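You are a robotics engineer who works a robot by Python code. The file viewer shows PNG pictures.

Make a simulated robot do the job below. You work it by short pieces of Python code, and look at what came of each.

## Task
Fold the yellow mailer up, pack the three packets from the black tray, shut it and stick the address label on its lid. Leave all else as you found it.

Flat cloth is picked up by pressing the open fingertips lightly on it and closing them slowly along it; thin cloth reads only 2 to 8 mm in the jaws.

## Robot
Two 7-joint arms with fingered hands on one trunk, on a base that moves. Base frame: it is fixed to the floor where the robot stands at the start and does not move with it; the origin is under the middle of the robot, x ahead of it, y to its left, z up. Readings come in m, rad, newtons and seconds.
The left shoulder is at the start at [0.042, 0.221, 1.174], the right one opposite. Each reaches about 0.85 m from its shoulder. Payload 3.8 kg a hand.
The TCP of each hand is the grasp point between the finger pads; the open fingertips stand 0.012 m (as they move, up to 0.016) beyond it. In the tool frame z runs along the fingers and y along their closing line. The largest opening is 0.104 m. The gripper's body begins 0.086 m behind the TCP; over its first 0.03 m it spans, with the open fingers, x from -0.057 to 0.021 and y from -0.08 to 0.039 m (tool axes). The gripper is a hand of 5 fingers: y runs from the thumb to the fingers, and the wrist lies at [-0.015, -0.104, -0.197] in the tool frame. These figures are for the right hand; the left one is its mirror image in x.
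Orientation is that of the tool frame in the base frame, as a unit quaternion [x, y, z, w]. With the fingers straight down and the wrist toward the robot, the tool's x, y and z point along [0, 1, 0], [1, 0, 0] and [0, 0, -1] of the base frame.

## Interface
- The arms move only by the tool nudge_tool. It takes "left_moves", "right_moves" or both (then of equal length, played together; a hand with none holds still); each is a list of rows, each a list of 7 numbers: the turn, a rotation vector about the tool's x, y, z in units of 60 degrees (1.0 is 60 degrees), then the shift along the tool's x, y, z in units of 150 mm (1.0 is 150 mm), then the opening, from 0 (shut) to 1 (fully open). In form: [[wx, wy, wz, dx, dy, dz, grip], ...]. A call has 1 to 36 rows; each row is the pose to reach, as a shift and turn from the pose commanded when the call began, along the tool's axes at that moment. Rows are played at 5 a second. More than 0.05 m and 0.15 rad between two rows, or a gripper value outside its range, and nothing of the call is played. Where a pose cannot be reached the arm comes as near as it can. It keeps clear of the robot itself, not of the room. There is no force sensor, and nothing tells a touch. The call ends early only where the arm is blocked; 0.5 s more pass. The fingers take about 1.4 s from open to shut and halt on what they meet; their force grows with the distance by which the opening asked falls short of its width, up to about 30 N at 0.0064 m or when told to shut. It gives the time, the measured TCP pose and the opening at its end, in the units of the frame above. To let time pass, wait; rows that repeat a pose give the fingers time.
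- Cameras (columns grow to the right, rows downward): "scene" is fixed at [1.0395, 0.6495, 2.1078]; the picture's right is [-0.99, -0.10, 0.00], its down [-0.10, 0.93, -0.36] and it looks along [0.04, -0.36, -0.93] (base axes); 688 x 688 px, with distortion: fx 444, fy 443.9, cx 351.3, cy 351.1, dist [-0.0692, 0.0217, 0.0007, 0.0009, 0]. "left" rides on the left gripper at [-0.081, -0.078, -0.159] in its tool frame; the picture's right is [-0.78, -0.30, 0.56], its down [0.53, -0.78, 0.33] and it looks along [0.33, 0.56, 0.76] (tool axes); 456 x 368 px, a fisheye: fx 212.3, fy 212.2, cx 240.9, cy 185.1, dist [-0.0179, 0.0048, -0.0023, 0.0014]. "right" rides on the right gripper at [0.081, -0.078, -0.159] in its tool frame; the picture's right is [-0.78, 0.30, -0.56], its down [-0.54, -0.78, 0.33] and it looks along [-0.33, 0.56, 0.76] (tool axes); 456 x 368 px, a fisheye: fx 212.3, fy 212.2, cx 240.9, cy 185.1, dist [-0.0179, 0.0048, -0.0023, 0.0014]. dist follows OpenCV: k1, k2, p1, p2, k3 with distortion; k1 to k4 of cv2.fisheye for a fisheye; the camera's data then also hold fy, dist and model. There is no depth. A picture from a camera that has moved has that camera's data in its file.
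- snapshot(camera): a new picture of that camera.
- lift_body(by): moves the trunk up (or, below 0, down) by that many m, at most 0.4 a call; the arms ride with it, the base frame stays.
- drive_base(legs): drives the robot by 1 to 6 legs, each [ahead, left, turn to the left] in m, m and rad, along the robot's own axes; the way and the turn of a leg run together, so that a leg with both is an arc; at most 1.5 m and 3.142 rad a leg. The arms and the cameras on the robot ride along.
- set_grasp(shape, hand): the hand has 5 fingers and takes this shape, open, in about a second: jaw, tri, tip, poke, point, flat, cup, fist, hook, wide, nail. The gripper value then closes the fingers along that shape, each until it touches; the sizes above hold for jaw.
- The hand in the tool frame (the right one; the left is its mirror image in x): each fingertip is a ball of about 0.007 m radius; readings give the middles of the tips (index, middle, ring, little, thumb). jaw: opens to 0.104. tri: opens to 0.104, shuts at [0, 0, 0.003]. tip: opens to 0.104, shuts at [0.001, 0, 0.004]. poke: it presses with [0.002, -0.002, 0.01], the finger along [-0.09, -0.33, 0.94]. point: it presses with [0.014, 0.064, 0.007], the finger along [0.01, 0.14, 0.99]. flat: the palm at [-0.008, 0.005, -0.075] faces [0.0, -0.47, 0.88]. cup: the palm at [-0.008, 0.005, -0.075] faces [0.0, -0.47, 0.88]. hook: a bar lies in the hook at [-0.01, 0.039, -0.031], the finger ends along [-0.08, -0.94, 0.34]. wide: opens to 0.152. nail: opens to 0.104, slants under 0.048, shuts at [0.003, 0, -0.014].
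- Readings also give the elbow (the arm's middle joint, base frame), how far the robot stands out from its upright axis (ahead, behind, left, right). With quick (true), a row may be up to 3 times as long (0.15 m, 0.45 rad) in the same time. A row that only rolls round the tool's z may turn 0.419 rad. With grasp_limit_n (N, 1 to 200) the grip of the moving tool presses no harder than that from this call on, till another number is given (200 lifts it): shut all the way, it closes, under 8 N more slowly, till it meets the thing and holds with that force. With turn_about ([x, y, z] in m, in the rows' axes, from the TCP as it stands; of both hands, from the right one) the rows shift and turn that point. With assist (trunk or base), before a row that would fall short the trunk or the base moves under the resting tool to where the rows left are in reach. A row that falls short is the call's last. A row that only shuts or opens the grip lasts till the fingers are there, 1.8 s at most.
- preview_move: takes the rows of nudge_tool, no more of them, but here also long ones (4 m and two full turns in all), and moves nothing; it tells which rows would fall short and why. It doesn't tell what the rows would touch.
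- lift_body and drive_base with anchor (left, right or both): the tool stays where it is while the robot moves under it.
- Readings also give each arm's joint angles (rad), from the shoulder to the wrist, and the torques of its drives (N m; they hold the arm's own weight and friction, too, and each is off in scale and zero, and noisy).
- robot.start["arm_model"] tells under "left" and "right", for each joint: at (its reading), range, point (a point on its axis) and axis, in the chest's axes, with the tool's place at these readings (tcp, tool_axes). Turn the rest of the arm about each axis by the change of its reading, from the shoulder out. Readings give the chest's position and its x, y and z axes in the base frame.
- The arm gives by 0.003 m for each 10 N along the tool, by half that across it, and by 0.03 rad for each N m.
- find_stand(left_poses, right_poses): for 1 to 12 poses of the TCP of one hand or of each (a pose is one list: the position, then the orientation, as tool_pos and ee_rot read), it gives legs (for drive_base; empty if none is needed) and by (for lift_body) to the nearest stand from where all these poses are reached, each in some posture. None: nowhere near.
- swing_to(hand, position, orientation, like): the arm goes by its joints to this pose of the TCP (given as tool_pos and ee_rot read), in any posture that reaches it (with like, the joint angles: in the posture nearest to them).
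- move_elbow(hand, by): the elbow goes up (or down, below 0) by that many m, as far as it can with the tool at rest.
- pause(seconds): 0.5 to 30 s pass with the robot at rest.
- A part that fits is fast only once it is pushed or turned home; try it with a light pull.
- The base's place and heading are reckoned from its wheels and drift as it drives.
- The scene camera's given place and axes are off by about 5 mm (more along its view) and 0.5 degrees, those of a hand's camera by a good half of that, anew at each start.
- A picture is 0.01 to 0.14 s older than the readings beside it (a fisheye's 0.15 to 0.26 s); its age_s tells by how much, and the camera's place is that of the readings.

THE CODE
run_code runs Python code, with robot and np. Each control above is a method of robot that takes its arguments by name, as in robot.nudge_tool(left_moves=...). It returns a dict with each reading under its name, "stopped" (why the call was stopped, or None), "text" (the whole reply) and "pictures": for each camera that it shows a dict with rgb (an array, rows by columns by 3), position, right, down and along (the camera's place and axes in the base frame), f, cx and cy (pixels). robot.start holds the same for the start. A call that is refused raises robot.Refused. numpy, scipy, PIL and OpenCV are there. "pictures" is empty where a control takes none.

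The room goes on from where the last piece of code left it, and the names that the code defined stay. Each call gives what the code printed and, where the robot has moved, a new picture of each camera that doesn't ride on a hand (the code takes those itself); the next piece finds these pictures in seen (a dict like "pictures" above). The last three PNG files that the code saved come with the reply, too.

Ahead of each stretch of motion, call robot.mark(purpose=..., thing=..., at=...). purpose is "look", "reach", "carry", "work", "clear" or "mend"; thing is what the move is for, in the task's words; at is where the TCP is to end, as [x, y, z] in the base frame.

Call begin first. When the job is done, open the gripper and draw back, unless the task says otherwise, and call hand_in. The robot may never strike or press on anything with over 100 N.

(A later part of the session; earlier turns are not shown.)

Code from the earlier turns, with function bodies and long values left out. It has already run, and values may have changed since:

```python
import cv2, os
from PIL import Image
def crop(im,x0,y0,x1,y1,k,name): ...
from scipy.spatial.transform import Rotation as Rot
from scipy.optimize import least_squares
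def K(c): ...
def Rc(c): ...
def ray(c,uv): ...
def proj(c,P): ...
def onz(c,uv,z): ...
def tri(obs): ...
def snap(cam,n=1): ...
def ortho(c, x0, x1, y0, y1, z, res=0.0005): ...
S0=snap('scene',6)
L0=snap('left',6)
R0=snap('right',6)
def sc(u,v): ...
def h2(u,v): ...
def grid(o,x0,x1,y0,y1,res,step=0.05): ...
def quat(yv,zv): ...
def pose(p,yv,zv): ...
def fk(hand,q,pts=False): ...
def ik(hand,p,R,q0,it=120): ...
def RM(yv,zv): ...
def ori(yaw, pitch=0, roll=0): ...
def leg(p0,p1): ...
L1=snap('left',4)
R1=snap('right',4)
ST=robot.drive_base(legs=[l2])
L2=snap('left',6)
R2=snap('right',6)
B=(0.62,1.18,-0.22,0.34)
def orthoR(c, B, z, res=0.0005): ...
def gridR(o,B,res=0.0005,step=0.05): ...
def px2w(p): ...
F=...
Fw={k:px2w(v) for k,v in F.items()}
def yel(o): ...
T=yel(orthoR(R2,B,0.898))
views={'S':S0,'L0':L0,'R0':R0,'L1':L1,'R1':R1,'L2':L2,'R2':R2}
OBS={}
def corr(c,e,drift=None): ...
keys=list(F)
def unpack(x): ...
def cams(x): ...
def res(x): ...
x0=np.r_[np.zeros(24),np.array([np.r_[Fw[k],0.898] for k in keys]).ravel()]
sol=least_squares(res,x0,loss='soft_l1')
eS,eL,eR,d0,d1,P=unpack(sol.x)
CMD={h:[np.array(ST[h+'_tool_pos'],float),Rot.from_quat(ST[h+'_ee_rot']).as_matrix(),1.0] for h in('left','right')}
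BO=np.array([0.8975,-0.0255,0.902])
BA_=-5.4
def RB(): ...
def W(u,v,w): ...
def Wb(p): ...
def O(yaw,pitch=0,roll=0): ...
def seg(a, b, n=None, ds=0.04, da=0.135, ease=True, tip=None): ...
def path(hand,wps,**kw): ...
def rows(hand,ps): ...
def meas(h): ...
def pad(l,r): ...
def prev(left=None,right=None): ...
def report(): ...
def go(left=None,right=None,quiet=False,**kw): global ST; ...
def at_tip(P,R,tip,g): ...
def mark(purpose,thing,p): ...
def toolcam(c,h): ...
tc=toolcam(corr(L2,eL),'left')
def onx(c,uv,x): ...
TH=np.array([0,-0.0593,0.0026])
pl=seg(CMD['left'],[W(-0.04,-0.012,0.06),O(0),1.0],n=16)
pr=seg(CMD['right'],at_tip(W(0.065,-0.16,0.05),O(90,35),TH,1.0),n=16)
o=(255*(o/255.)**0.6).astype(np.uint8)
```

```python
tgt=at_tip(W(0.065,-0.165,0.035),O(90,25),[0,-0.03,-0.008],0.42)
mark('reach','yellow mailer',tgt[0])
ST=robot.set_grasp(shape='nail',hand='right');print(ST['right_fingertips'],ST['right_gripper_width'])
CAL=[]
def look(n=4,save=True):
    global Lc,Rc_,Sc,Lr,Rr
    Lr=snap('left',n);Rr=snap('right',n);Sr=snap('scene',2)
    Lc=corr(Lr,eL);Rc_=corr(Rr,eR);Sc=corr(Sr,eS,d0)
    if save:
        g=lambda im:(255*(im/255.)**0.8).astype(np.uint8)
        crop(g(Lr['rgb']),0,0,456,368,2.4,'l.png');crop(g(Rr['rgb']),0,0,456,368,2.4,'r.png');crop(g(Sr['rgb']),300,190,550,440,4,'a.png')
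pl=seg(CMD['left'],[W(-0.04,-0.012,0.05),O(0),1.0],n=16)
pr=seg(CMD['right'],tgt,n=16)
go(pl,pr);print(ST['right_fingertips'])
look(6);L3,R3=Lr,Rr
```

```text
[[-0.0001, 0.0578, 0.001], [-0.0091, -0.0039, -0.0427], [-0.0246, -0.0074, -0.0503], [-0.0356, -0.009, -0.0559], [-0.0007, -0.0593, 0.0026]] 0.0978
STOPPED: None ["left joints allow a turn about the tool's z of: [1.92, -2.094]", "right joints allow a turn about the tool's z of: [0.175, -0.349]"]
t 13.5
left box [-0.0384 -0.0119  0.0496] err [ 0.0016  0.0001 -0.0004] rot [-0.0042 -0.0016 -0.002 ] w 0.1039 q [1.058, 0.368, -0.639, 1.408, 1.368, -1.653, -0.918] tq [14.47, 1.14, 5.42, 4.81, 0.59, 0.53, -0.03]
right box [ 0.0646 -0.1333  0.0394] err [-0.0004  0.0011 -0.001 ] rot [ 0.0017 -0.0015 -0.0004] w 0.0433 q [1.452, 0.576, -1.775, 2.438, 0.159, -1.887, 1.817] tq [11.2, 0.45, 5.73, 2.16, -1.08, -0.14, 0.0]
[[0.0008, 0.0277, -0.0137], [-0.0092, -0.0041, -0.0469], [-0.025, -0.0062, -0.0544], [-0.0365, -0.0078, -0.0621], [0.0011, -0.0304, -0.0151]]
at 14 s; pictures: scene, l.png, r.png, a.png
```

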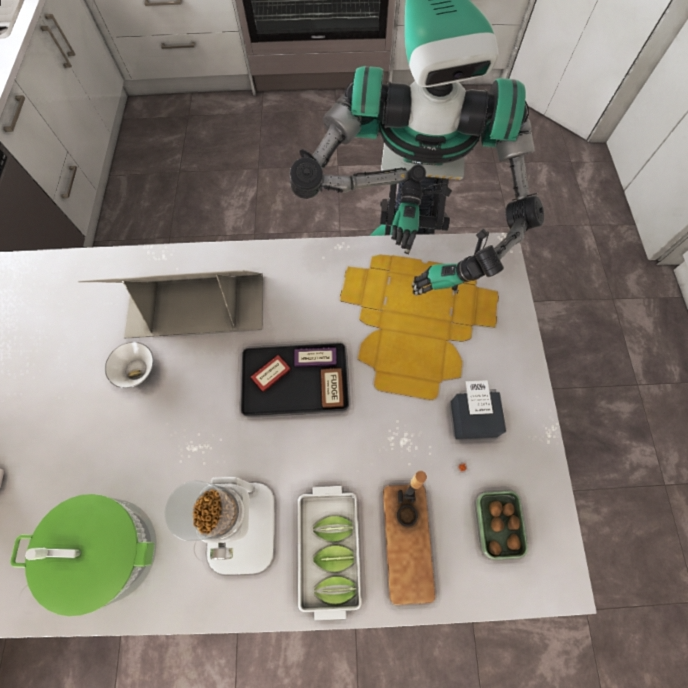

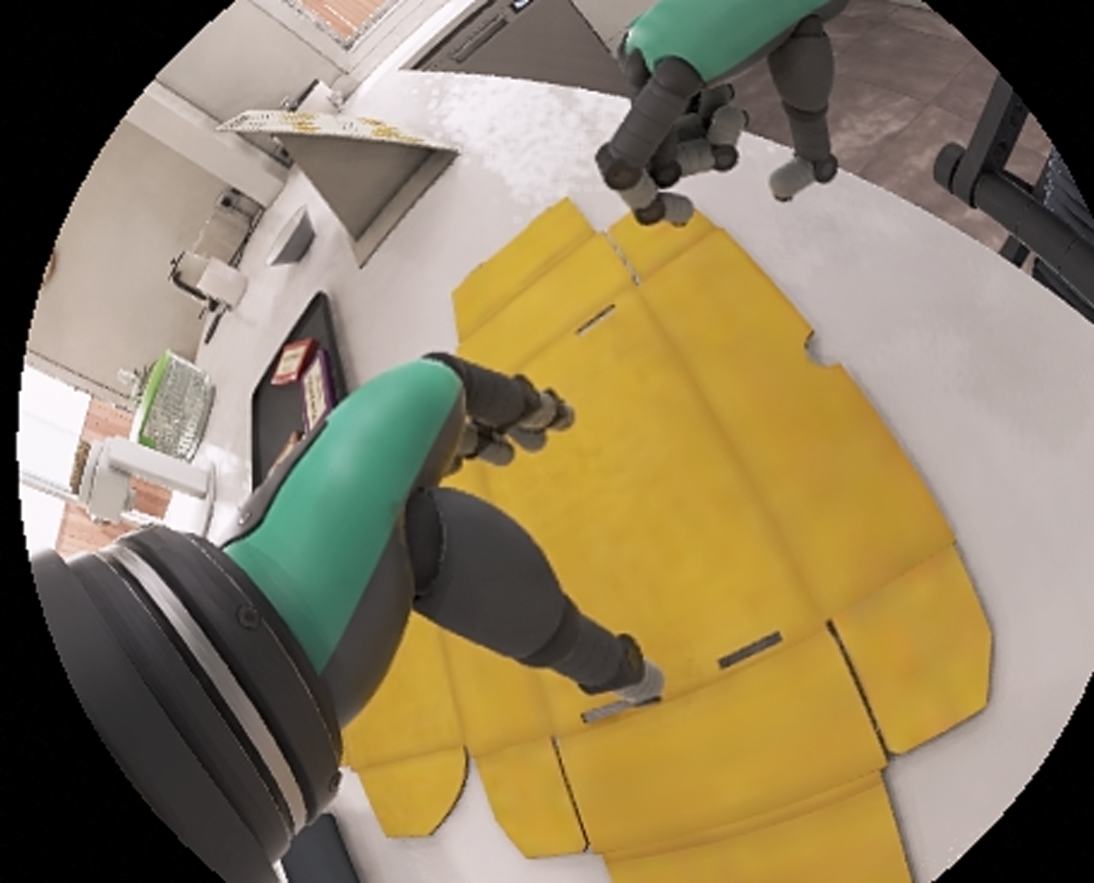

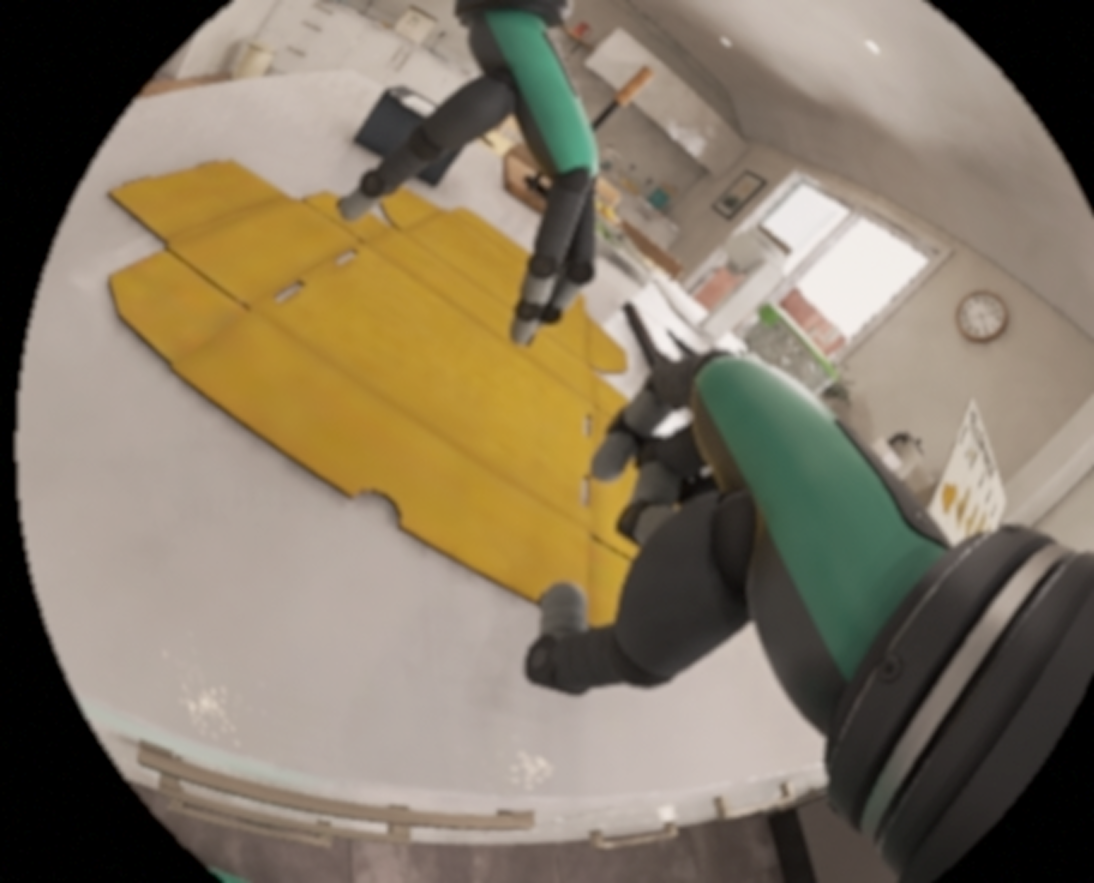

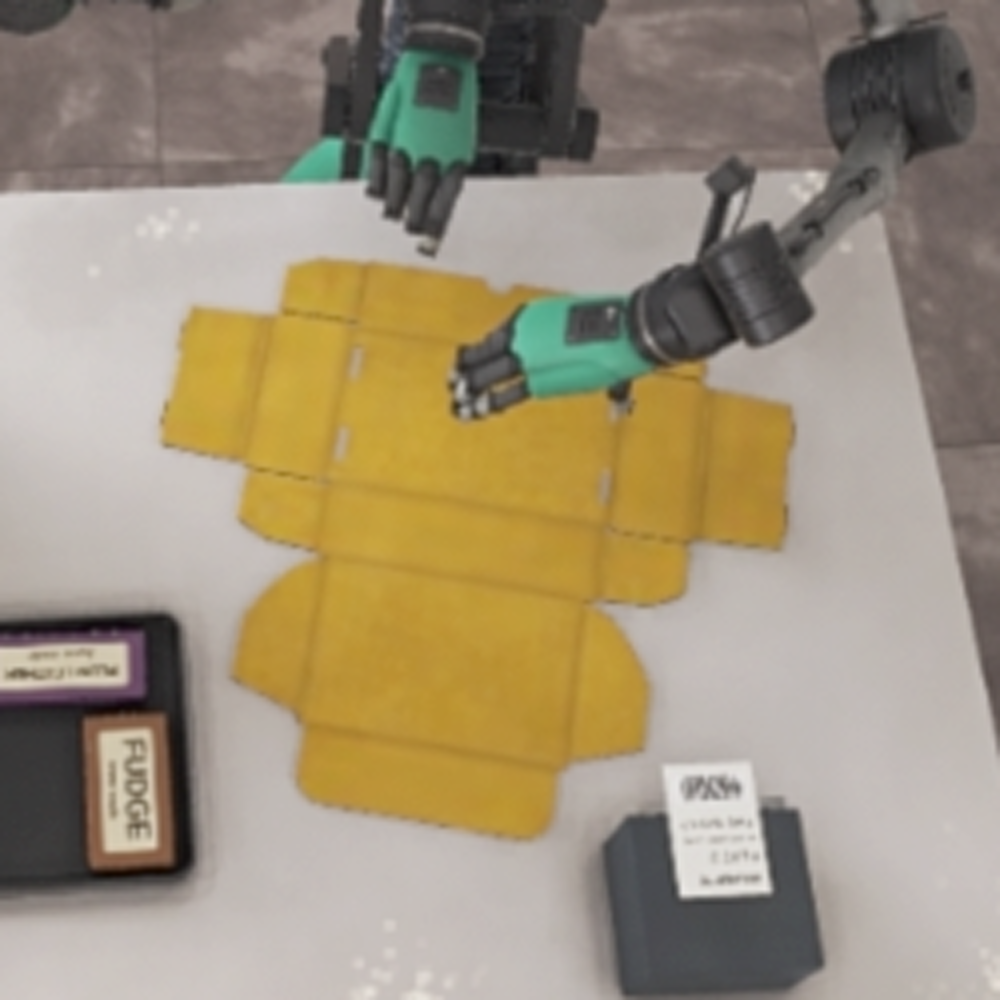

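```python
def zoom(c,P,half=30,k=14,name='l.png',pts=None,gam=0.6):
    q=proj(c,P)[0] if len(P)==3 else np.array(P);x0=int(max(0,q[0]-half));y0=int(max(0,q[1]-half))
    o=cv2.resize(c['rgb'][y0:y0+2*half,x0:x0+2*half],None,fx=k,fy=k,interpolation=cv2.INTER_CUBIC)
    o=(255*(o/255.)**gam).astype(np.uint8)
    if pts is not None:
        for q in proj(c,pts): cv2.circle(o,tuple(int(a) for a in (q-[x0,y0]+.5)*k),3,(255,0,0),-1)
    Image.fromarray(o).save(name);print(name,'origin',x0,y0,'k',k)
    return lambda u,v: np.array([x0+(u+.5)/k-.5,y0+(v+.5)/k-.5])
def tips(h):
    p,R=meas(h);return p+np.array(ST[h+'_fingertips'])@R.T
zl=zoom(Lc,tips('right')[4]+[0,0.02,0.01],56,9,'l.png',tips('right'))
zr=zoom(Rc_,tips('right')[4],36,14,'r.png',tips('right'))
Tc=yel(orthoR(corr(R2,eR),B,0.906))
def matchview(c,z=0.906,h=26,s=24):
    o=orthoR(c,B,z);Y=yel(o);ob={}
    for k in keys:
        pw=onz(corr(R2,eR),OBS['R2'][k],0.906)[0];u=int(round((pw[0]-B[0])/.0005));v=int(round((B[3]-pw[1])/.0005))
        t=Tc[v-h:v+h+1,u-h:u+h+1];Yp=cv2.copyMakeBorder(Y,100,100,100,100,cv2.BORDER_REPLICATE)
        m=cv2.matchTemplate(Yp[v+100-h-s:v+100+h+s+1,u+100-h-s:u+100+h+s+1],t,cv2.TM_CCOEFF_NORMED);_,mx,_,loc=cv2.minMaxLoc(m)
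        uu,vv=u+loc[0]-s,v+loc[1]-s
        if mx>(0.7 if k[0]=='s' else 0.93) and o[max(vv-h,0):vv+h,max(uu-h,0):uu+h].max(2).min()>12:
            ob[k]=proj(c,np.r_[pw[:2]+np.array([uu-u,v-vv])*.0005,z])[0]
    return ob
OBS['L3']=matchview(Lc);OBS['R3']=matchview(Rc_);print(list(OBS['L3']),list(OBS['R3']))
def cams(x):
    eS,eL,eR,d0,d1,P=unpack(x)
    return {'S':corr(S0,eS,d0),'L0':corr(L0,eL,d0),'R0':corr(R0,eR,d0),'L1':corr(L1,eL,d1),'R1':corr(R1,eR,d1),'L2':corr(L2,eL),'R2':corr(R2,eR),'L3':corr(L3,eL),'R3':corr(R3,eR)}
sol2=least_squares(res,sol.x,loss='soft_l1');a=unpack(sol2.x)
print(*a[:5],np.sqrt(np.mean(sol2.fun**2)))
for k,p in zip(keys,a[5]): print(k,p,Wb(p))
```

```text
l.png origin 258 23 k 9
r.png origin 198 217 k 14
['earLb', 'earLf', 'dustL', 'vL', 'inRb', 'notch', 's2', 's4', 'cLb', 'cLf', 'cRf', 'nL'] ['inLb', 'inLf', 'earLb', 'earLf', 'dustL', 'tuckL', 'dustR', 'notch', 's1', 's2', 's3', 's4', 'cLb', 'cLf', 'nL', 'nR']
[ 0.0009 -0.0009 -0.0085  0.0047  0.0022  0.0024] [ 0.0019  0.0004  0.0006 -0.0014 -0.0013  0.0031] [0.0011 0.0046 0.0037 0.0079 0.0016 0.0031] [ 0.0058 -0.0002 -0.0091] [ 0.0051 -0.0005 -0.0058] 1.215430925294612
inLb [0.6659 0.0578 0.9007] [-0.2384  0.0611 -0.0013]
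inLf [ 0.6543 -0.0697  0.8992] [-0.238  -0.0669 -0.0028]
earLb [0.7496 0.1075 0.9004] [-0.1598  0.1185 -0.0016]
earLf [ 0.723  -0.1283  0.8988] [-0.1641 -0.1188 -0.0032]
dustL [0.7722 0.2284 0.9012] [-0.1487  0.241  -0.0008]
tuckL [0.8437 0.2976 0.9032] [-0.084   0.3166  0.0012]
tuckR [1.0138 0.2864 0.9022] [0.0865 0.3215 0.0002]
dustR [1.0727 0.2016 0.9027] [0.1531 0.2426 0.0007]
vL [0.8079 0.1143 0.9001] [-0.1024  0.1307 -0.0019]
vR [1.0189 0.0946 0.9002] [ 0.1095  0.131  -0.0018]
earRb [1.0715 0.0782 0.9011] [ 0.1635  0.1196 -0.0009]
inRb [1.1431 0.0114 0.9017] [ 0.241   0.0598 -0.0003]
earRf [ 1.051  -0.1614  0.9001] [ 0.1656 -0.1209 -0.0019]
notch [ 0.8874 -0.1533  0.899 ] [ 0.002  -0.1282 -0.003 ]
s1 [0.8005 0.0202 0.9001] [-0.1009  0.0364 -0.0019]
s2 [ 0.7944 -0.0536  0.8998] [-0.1    -0.0376 -0.0022]
s3 [1.0051 0.0001 0.8993] [ 0.1047  0.0356 -0.0027]
s4 [ 0.9984 -0.0732  0.8992] [ 0.1049 -0.038  -0.0028]
cLb [0.7373 0.0566 0.8999] [-0.1672  0.0667 -0.0021]
cLf [ 0.721  -0.0791  0.8995] [-0.1707 -0.0699 -0.0025]
cRb [1.0772 0.0242 0.8995] [ 0.1743  0.0664 -0.0025]
cRf [ 1.0627 -0.1135  0.8996] [ 0.1727 -0.0721 -0.0024]
nL [0.8277 0.2414 0.9002] [-0.0946  0.2591 -0.0018]
nR [1.0209 0.2263 0.9003] [ 0.0992  0.2623 -0.0017]
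at 14 s; pictures: l.png, r.png
```

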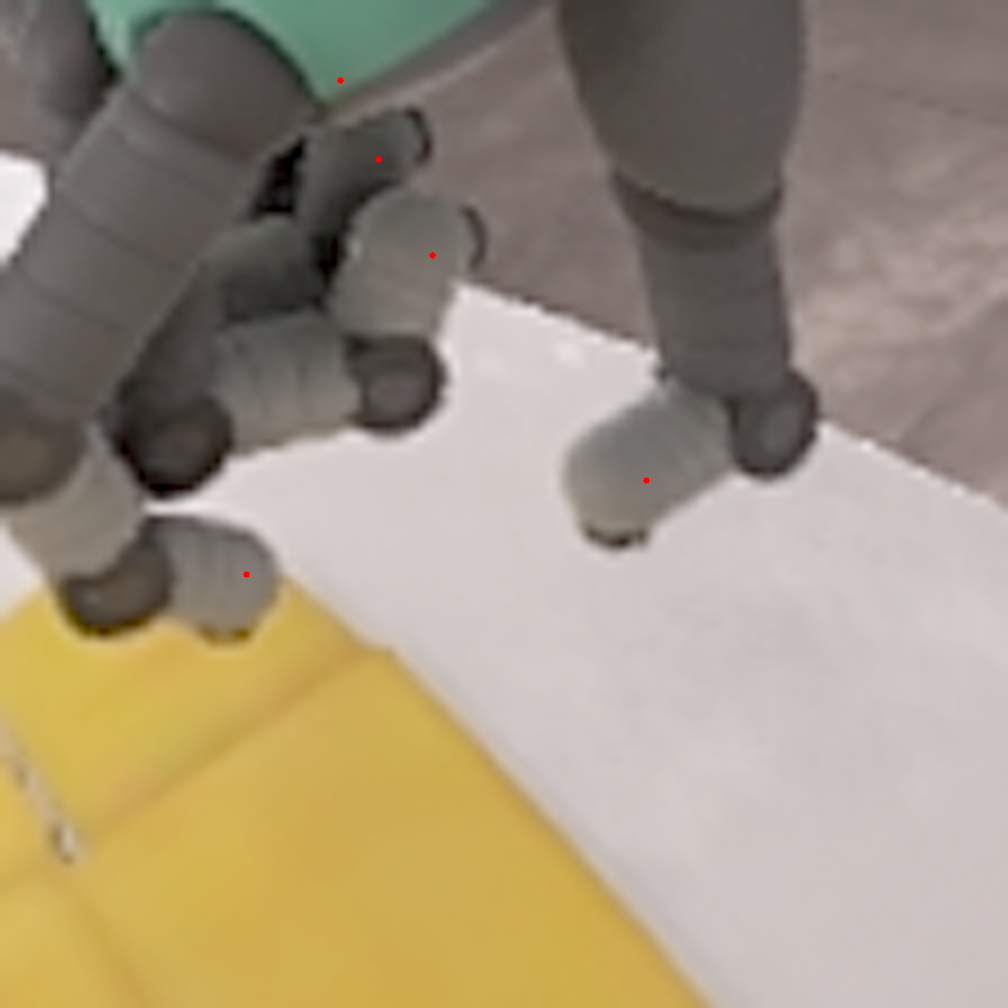

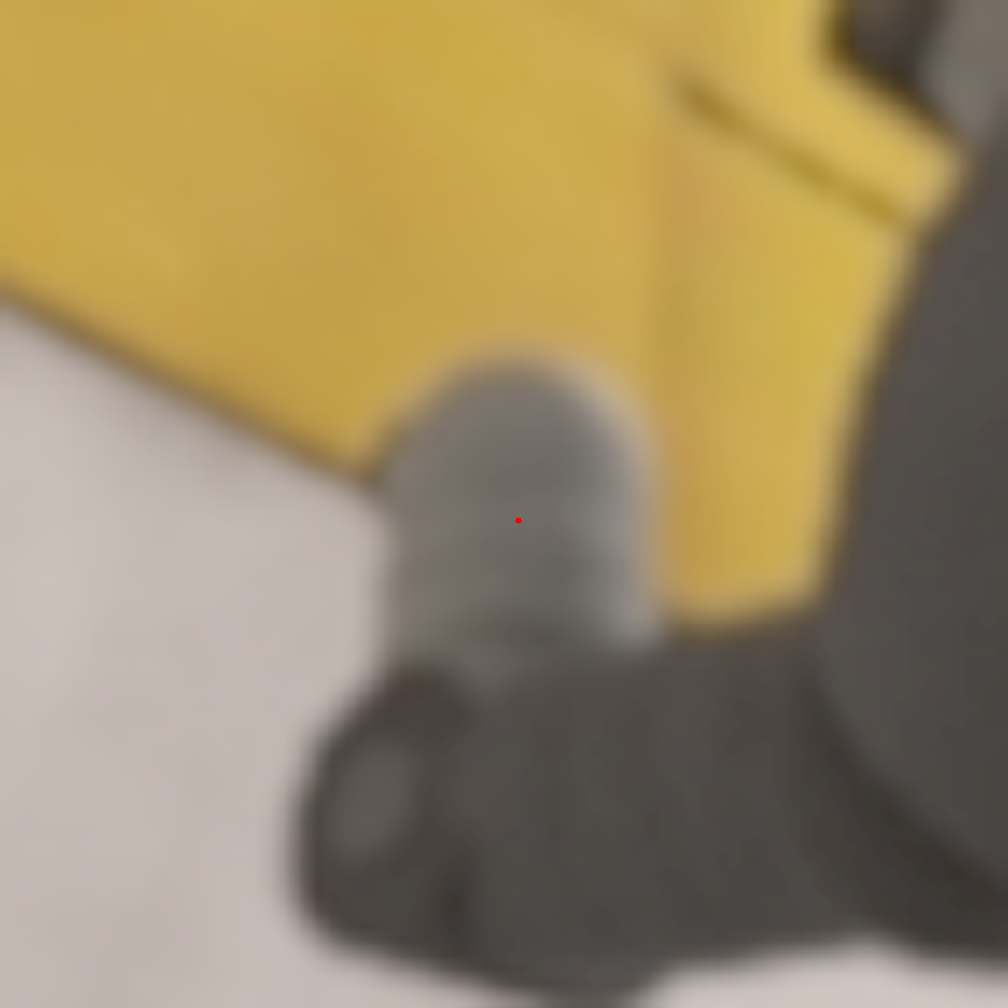

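```python
def tool(h,P):
    p,R=meas(h);return (np.array(P)-p)@R
for nm,(el,er) in {'old':(eL,eR),'new':(a[1],a[2])}.items():
    cl,cr=corr(L3,el),corr(R3,er)
    P_,e=tri([(cl,zl(778,435)),(cr,zr(375,800))]);print(nm,'IP cap',tool('right',P_),e)
    tcl=toolcam(cl,'right')
    print(' ball',onx(tcl,[zl(625,478)],0.001),'nail',onx(tcl,[zl(615,543),zl(585,533),zl(647,535)],0.001),'ipcap',onx(tcl,[zl(778,435)],0.009))
    print(' idx ball',onx(tcl,[zl(228,575)],0.001),'nail',onx(tcl,[zl(228,637)],0.001),'dip',onx(tcl,[zl(113,597)],0.008),'pip',onx(tcl,[zl(25,452)],0.012))
    print(' proj own',proj(cr,tips('right')[4]),zr(518,490))
    print(' proj left tips in right',proj(cr,tips('left')))
zl2=zoom(Rc_,(tips('left')[4]+tips('left')[0])/2+[0,0,0.04],80,7,'a.png',tips('left'))
```

```text
old IP cap [ 0.0056 -0.0495 -0.0205] [0.9014405217481165, 1.4086317986389]
 ball [[ 0.001  -0.027  -0.0159]] nail [[ 0.001  -0.0262 -0.006 ]
 [ 0.001  -0.0212 -0.0085]
 [ 0.001  -0.0315 -0.0062]] ipcap [[ 0.009  -0.0452 -0.0237]]
 idx ball [[ 0.001   0.0302 -0.0144]] nail [[ 0.001   0.0306 -0.0054]] dip [[ 0.008   0.0475 -0.0201]] pip [[ 0.012   0.0566 -0.0434]]
 proj own [[234.5142 253.6738]] [234.5357 251.5357]
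 proj left tips in right [[217.369  141.583 ]
 [219.3162 137.6014]
 [222.6916 132.7953]
 [230.1687 118.4915]
 [147.624   90.1111]]
new IP cap [ 0.0047 -0.0525 -0.0189] [0.4155997993197449, 0.6650864789283544]
 ball [[ 0.001  -0.0307 -0.0134]] nail [[ 0.001  -0.0299 -0.0034]
 [ 0.001  -0.0248 -0.006 ]
 [ 0.001  -0.0352 -0.0036]] ipcap [[ 0.009  -0.0491 -0.0212]]
 idx ball [[ 0.001   0.0269 -0.0121]] nail [[ 0.001   0.0274 -0.0031]] dip [[ 0.008   0.0443 -0.0179]] pip [[ 0.012   0.0535 -0.0415]]
 proj own [[234.1857 249.5141]] [234.5357 251.5357]
 proj left tips in right [[217.104  137.8292]
 [219.0985 134.0313]
 [222.5168 129.3587]
 [230.0195 115.0685]
 [147.0606  86.578 ]]
a.png origin 119 9 k 7
at 14 s; pictures: a.png
```

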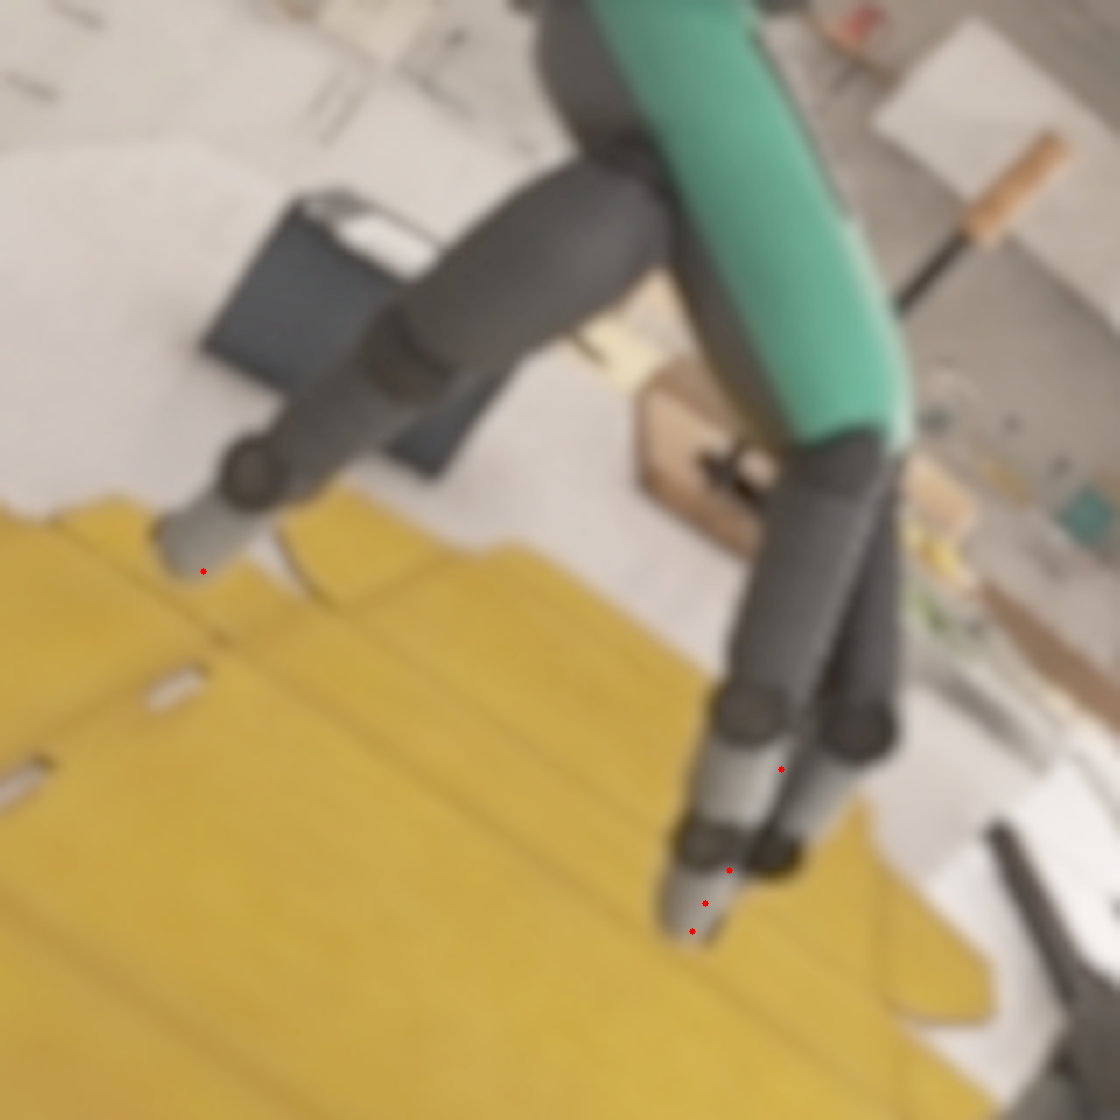

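```python
tr=np.array(ST['right_fingertips']);tl=np.array(ST['left_fingertips'])
TIPOBS=[('L3',tips('right')[4],zl(625,478)),('L3',tips('right')[0],zl(228,575)),('R3',tips('right')[4],zr(518,490)),('R3',tips('left')[4],zl2(192,548)),('R3',tips('left')[0],zl2(688,910))]
vn_=['L0','R0','L1','R1','L2','R2','L3','R3'];VV={'L0':L0,'R0':R0,'L1':L1,'R1':R1,'L2':L2,'R2':R2,'L3':L3,'R3':R3}
nb=24+3*len(keys)
def cams(x):
    eS,eL,eR,d0,d1,P=unpack(x[:nb]);N=x[nb:].reshape(-1,6);C={'S':corr(S0,eS,d0)}
    for i,v in enumerate(vn_): C[v]=corr(VV[v],(eL if v[0]=='L' else eR)+N[i],{'0':d0,'1':d1}.get(v[1]))
    return C
def res(x):
    eS,eL,eR,d0,d1,P=unpack(x[:nb]);C=cams(x);r=[]
    for vn in OBS:
        ks=list(OBS[vn]);sg=0.6 if vn[1:]=='3' else 0.35
        r.append(((proj(C[vn],P[[keys.index(k) for k in ks]])-np.array([OBS[vn][k] for k in ks]))/sg).ravel())
    for vn,Pp,uv in TIPOBS: r.append((proj(C[vn],Pp)[0]-uv)/0.8)
    r+= [eS/np.r_[.004,.004,.007,[.006]*3],eL/np.r_[[.002]*3,[.004]*3],eR/np.r_[[.002]*3,[.004]*3],d0/[.02,.02,.02],d1/[.02,.02,.02],(x[nb:].reshape(-1,6)/np.r_[[.0008]*3,[.002]*3]).ravel()]
    return np.concatenate(r)
sol3=least_squares(res,np.r_[sol2.x,np.zeros(48)],loss='soft_l1',f_scale=2);eS,eL,eR,d0,d1,P=unpack(sol3.x[:nb]);CC=cams(sol3.x)
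print(eS,eL,eR,d0,np.sqrt(np.mean(sol3.fun**2)))
print(sol3.x[nb:].reshape(-1,6))
for k,p in zip(keys,P): print(k,p,Wb(p))
def orthoB(c,Bx,w=0.0,res=0.0004,step=0.02):
    us=np.arange(Bx[0],Bx[1],res);vs=np.arange(Bx[3],Bx[2],-res);U,V=np.meshgrid(us,vs)
    Pw=BO+np.stack([U.ravel(),V.ravel(),np.full(U.size,w)],1)@RB().T
    uv=proj(c,Pw).reshape(U.shape+(2,)).astype(np.float32)
    o=cv2.remap(c['rgb'],uv[...,0],uv[...,1],cv2.INTER_CUBIC)
    return gridR(o,Bx,res,step)
sP=P[[keys.index(k) for k in('s1','s2','s3','s4')]]
BO=np.array([sP[:,0].mean(),sP[:,1].mean(),0.899]);print(BO)
Image.fromarray(orthoB(CC['L3'],(-0.2,0.26,-0.16,0.16),0.002)).save('l.png')
Image.fromarray(orthoB(CC['R3'],(-0.26,0.2,-0.16,0.16),0.002)).save('r.png')
Image.fromarray(orthoB(CC['S'],(-0.26,0.26,-0.16,0.34),0.002,0.0005)).save('a.png')
```

```text
[ 0.0005 -0.0013 -0.0061  0.0051  0.0027  0.0026] [ 0.0012 -0.0004  0.0013 -0.0007  0.0004  0.0028] [0.0011 0.0022 0.0022 0.0042 0.0027 0.0018] [ 0.0053 -0.001  -0.0095] 0.734243966439627
[[ 0.0001 -0.0005  0.0005  0.0009  0.0014 -0.002 ]
 [ 0.      0.0002 -0.0011  0.0019  0.      0.0001]
 [-0.0001  0.0003  0.0004 -0.     -0.0012  0.0006]
 [ 0.0004  0.0002 -0.0001  0.0008  0.0003  0.0005]
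 [ 0.0003  0.0005  0.0003  0.0008  0.0005  0.0032]
 [-0.0005  0.      0.0006 -0.0001  0.0002 -0.001 ]
 [-0.     -0.0003 -0.0012 -0.0021 -0.0006 -0.0006]
 [ 0.0002 -0.      0.0009 -0.0016  0.0002  0.0007]]
inLb [0.6663 0.0572 0.9019] [-0.238   0.0606 -0.0001]
inLf [ 0.6547 -0.0698  0.9011] [-0.2376 -0.067  -0.0009]
earLb [0.7498 0.1065 0.9021] [-0.1595  0.1176  0.0001]
earLf [ 0.7231 -0.1285  0.9009] [-0.1639 -0.119  -0.0011]
dustL [0.7723 0.2272 0.9025] [-0.1484  0.2398  0.0005]
tuckL [0.844  0.2969 0.9036] [-0.0836  0.3159  0.0016]
tuckR [1.0135 0.2845 0.9034] [0.0863 0.3196 0.0014]
dustR [1.0723 0.2001 0.9039] [0.1528 0.241  0.0019]
vL [0.8082 0.1133 0.9018] [-0.102   0.1298 -0.0002]
vR [1.0181 0.0935 0.9018] [ 0.1089  0.1299 -0.0002]
earRb [1.0708 0.0772 0.9026] [0.1629 0.1185 0.0006]
inRb [1.1422 0.0109 0.9032] [0.2402 0.0592 0.0012]
earRf [ 1.0503 -0.1617  0.9022] [ 0.165  -0.1212  0.0002]
notch [ 0.8871 -0.1534  0.9013] [ 0.0016 -0.1283 -0.0007]
s1 [0.8005 0.0199 0.9012] [-0.1008  0.036  -0.0008]
s2 [ 0.7944 -0.0536  0.9013] [-0.1    -0.0377 -0.0007]
s3 [ 1.0049 -0.0004  0.9003] [ 0.1045  0.0351 -0.0017]
s4 [ 0.9979 -0.0736  0.9004] [ 0.1045 -0.0384 -0.0016]
cLb [0.7376 0.0558 0.9014] [-0.1669  0.0659 -0.0006]
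cLf [ 0.7214 -0.0796  0.9014] [-0.1703 -0.0704 -0.0006]
cRb [1.0765 0.0236 0.9014] [ 0.1736  0.0657 -0.0006]
cRf [ 1.062  -0.1138  0.9012] [ 0.1721 -0.0724 -0.0008]
nL [0.8278 0.24   0.9015] [-0.0944  0.2578 -0.0005]
nR [1.0206 0.2248 0.9017] [ 0.099   0.2607 -0.0003]
[ 0.8994 -0.0269  0.899 ]
at 14 s; pictures: l.png, r.png, a.png
```

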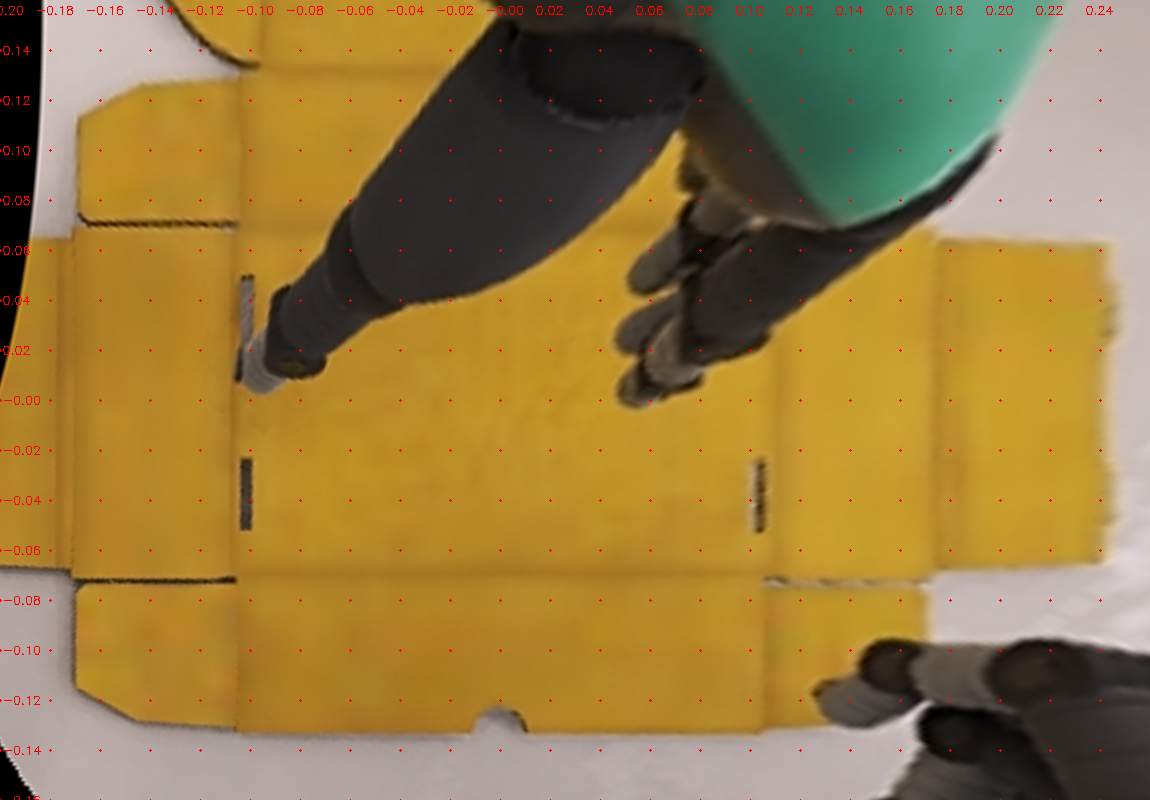

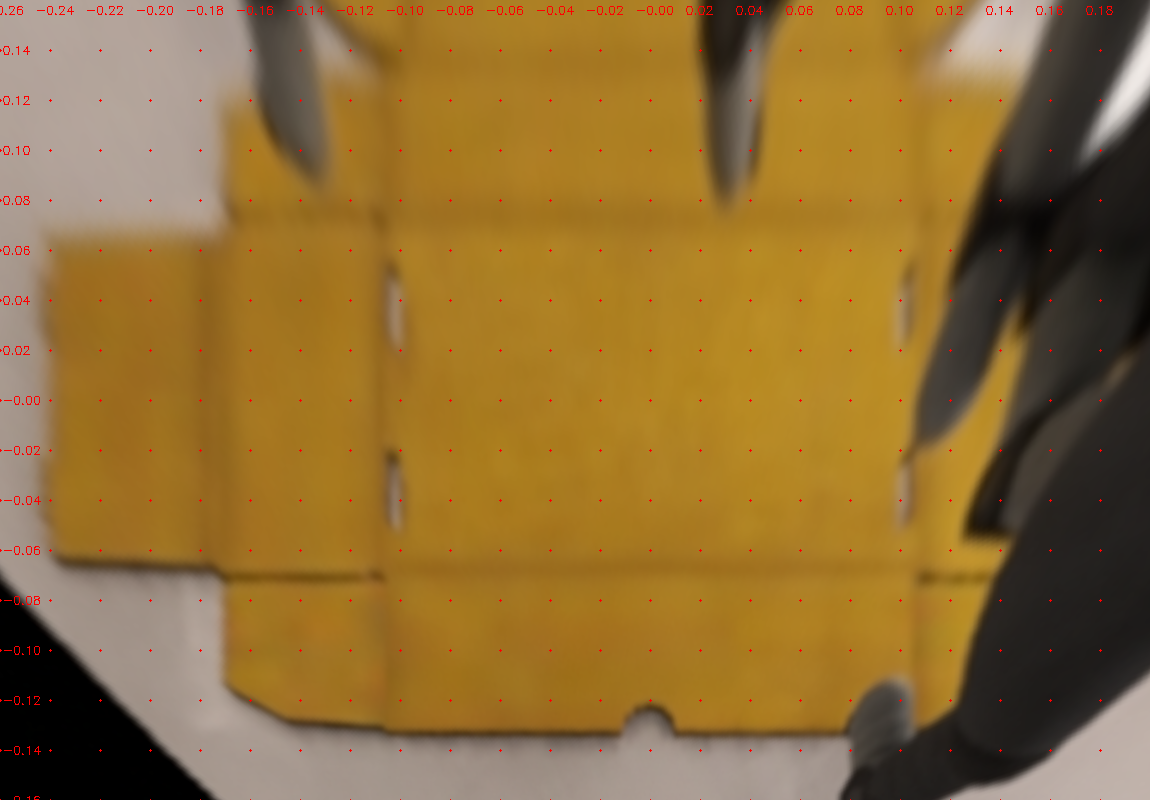

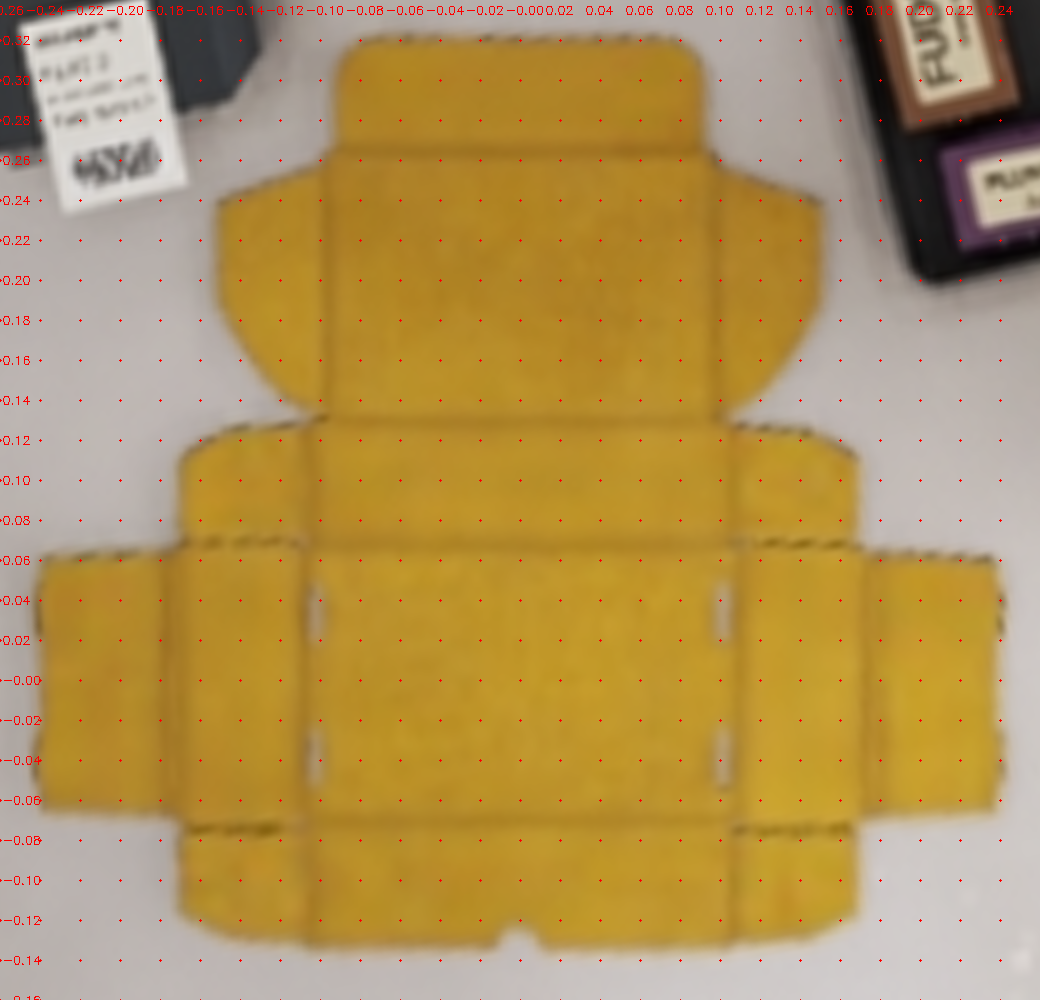

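```python
NT=np.array([0.001,-0.030,-0.0060])
HOLD_L=[W(-0.036,-0.010,0.0105),O(0),1.0]
tgt=at_tip(W(0.076,-0.143,0.002),O(90,4),NT,0.42)
pl=seg(CMD['left'],[W(-0.036,-0.010,0.02),O(0),1.0],n=3)+seg([W(-0.036,-0.010,0.02),O(0),1.0],HOLD_L,n=4)
pr=seg(CMD['right'],tgt,n=7,tip=NT)
prev(pl,pr)
mark('reach','yellow mailer',tgt[0])
go(pl,pr);print(Wb(tips('left')),Wb(tips('right')))
look(4)
```

```text
every row is in reach
left fingertips at the last pose, as now bent (base frame): [[0.92, -0.044, 0.906], [0.923, -0.027, 0.905], [0.925, -0.01, 0.909], [0.924, 0.005, 0.928], [0.804, -0.027, 0.907]]
right fingertips at the last pose, as now bent (base frame): [[0.967, -0.118, 0.912], [0.974, -0.154, 0.943], [0.989, -0.159, 0.951], [1.0, -0.162, 0.957], [0.961, -0.177, 0.909]]
STOPPED: None ["left joints allow a turn about the tool's z of: [1.396, -2.269]", "right joints allow a turn about the tool's z of: [1.396, -4.363]"]
t 15.4
left box [-0.036  -0.0075  0.0135] err [0.     0.0025 0.003 ] rot [ 0.0048 -0.0125  0.0008] w 0.1029 q [0.995, 0.36, -0.658, 1.377, 1.337, -1.58, -0.979] tq [11.21, 1.31, 3.79, 3.69, -0.03, 0.05, -0.01]
right box [ 0.0762 -0.1131 -0.0022] err [-0.0008 -0.0005 -0.0003] rot [-0.0057 -0.0009 -0.0019] w 0.0436 q [1.408, 0.693, -1.618, 2.271, 0.557, -1.609, 1.662] tq [12.79, -0.56, 6.58, 1.65, -0.85, 0.05, -0.07]
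[[ 0.0219 -0.0138  0.0116]
 [ 0.0229  0.0038  0.0112]
 [ 0.0244  0.0205  0.0139]
 [ 0.0209  0.0355  0.0336]
 [-0.0948 -0.0076  0.0105]] [[ 0.0754 -0.0863  0.0132]
 [ 0.0853 -0.1202  0.0443]
 [ 0.1011 -0.1228  0.0517]
 [ 0.1126 -0.1249  0.0593]
 [ 0.075  -0.1444  0.0109]]
at 15 s; pictures: scene, l.png, r.png, a.png
```

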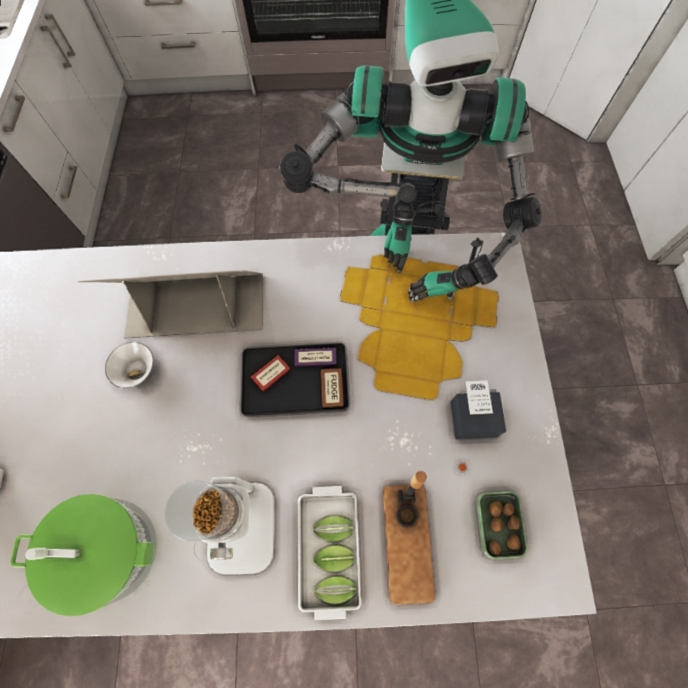

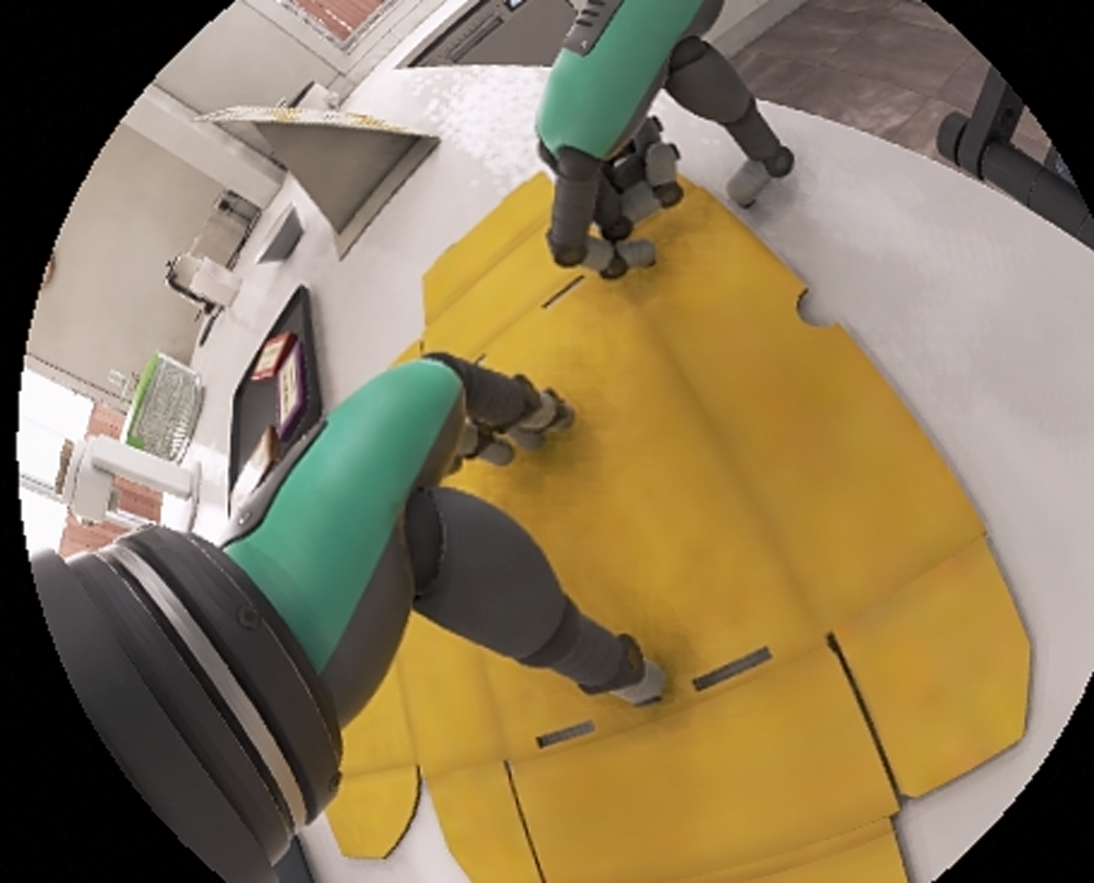

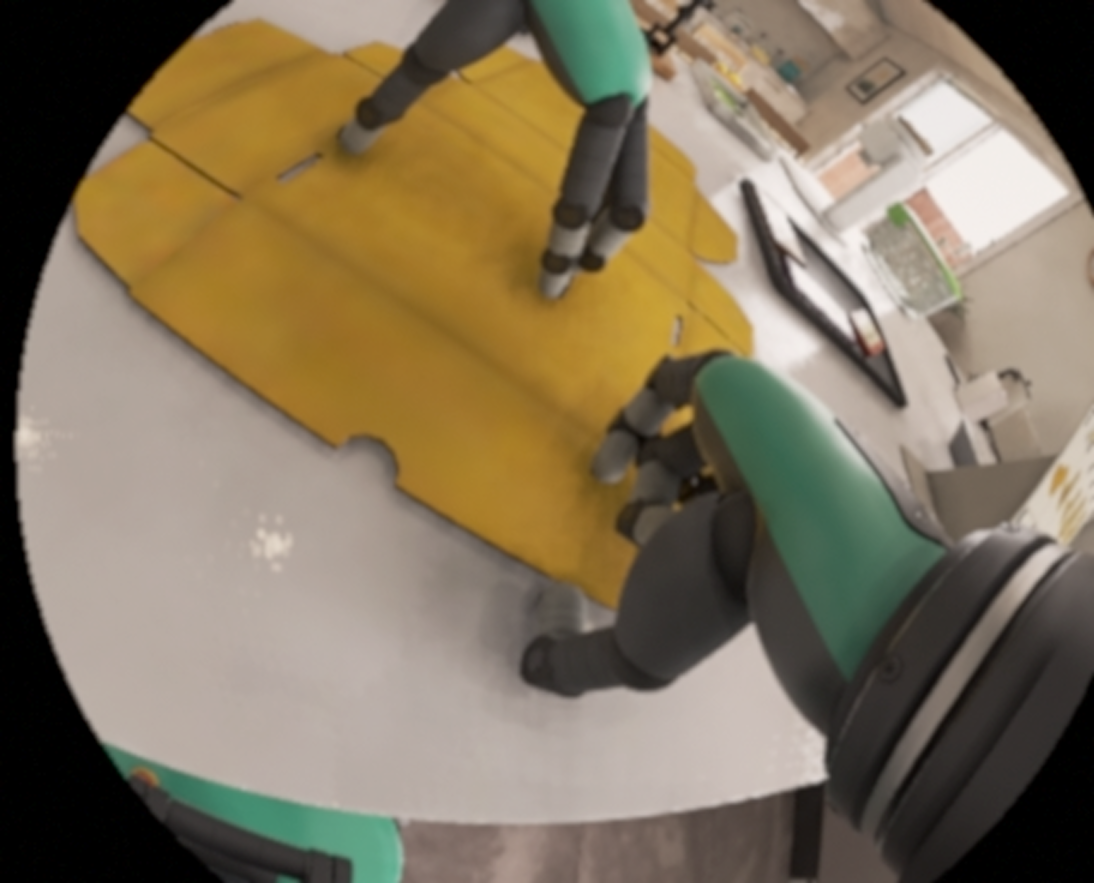

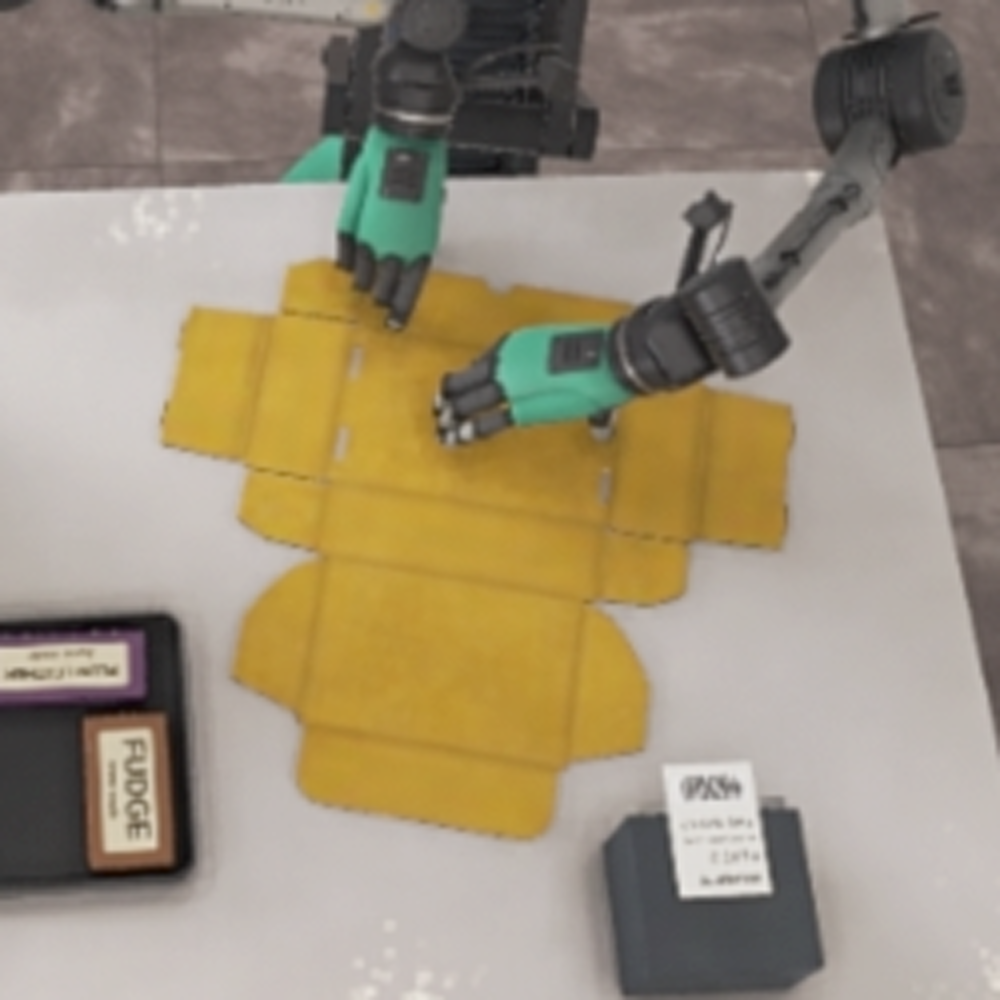

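```python
_go=go
def go(left=None,right=None,quiet=False,**kw):
    global ST
    left,right=pad(left,right)
    if left: kw['left_moves']=rows('left',left)
    if right: kw['right_moves']=rows('right',right)
    ST=robot.nudge_tool(**kw)
    if left: CMD['left']=list(left[-1])
    if right: CMD['right']=list(right[-1])
    extra=[ln for ln in ST['text'].split('\n') if not ln.startswith(('t:','left_','right_','trunk travel','robot x','stands out','chest ','left joints allow','right joints allow'))]
    if ST['stopped'] or extra: print('STOPPED:',ST['stopped'],extra)
    if not quiet: print('t',ST['t']);report()
    return ST
R_=O(90,7)
ps=[at_tip(W(0.076,v,w),R_,NT,0.42) for v,w in[(-0.141,-0.0003),(-0.137,-0.0005),(-0.133,-0.0005),(-0.130,-0.0005),(-0.1285,-0.0003)]]
for th in(3,7,12,18):
    t=np.radians(th);ps.append(at_tip(W(0.076,-0.069-0.060*np.cos(t),0.001+0.060*np.sin(t)),O(90,7-th*0.5),NT,0.42))
mark('work','yellow mailer: front wall',ps[-1][0])
go(None,ps);print(Wb(tips('right')),ST['right_fingertips'])
look(4)
```

```text
t 17.7
left box [-0.0343 -0.0082  0.0146] err [0.0017 0.0018 0.0041] rot [ 0.002  -0.0127  0.0037] w 0.1042 q [0.993, 0.358, -0.658, 1.379, 1.337, -1.576, -0.977] tq [11.72, 1.2, 3.38, 3.49, -0.32, -0.63, -0.04]
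right box [ 0.0764 -0.0953  0.0114] err [-0.0006  0.001  -0.0011] rot [0.0009 0.0004 0.0002] w 0.0436 q [1.45, 0.693, -1.548, 2.187, 0.74, -1.566, 1.562] tq [12.93, 0.02, 6.99, 1.62, -0.77, 0.0, 0.02]
[[ 0.0756 -0.0672  0.0241]
 [ 0.0856 -0.0978  0.0584]
 [ 0.1014 -0.0996  0.066 ]
 [ 0.1129 -0.101   0.0737]
 [ 0.0753 -0.1252  0.0275]] [[0.0008, 0.0277, -0.0137], [-0.0092, -0.0041, -0.0469], [-0.025, -0.0062, -0.0544], [-0.0365, -0.0078, -0.0621], [0.0011, -0.0304, -0.0151]]
at 18 s; pictures: scene, l.png, r.png, a.png
```

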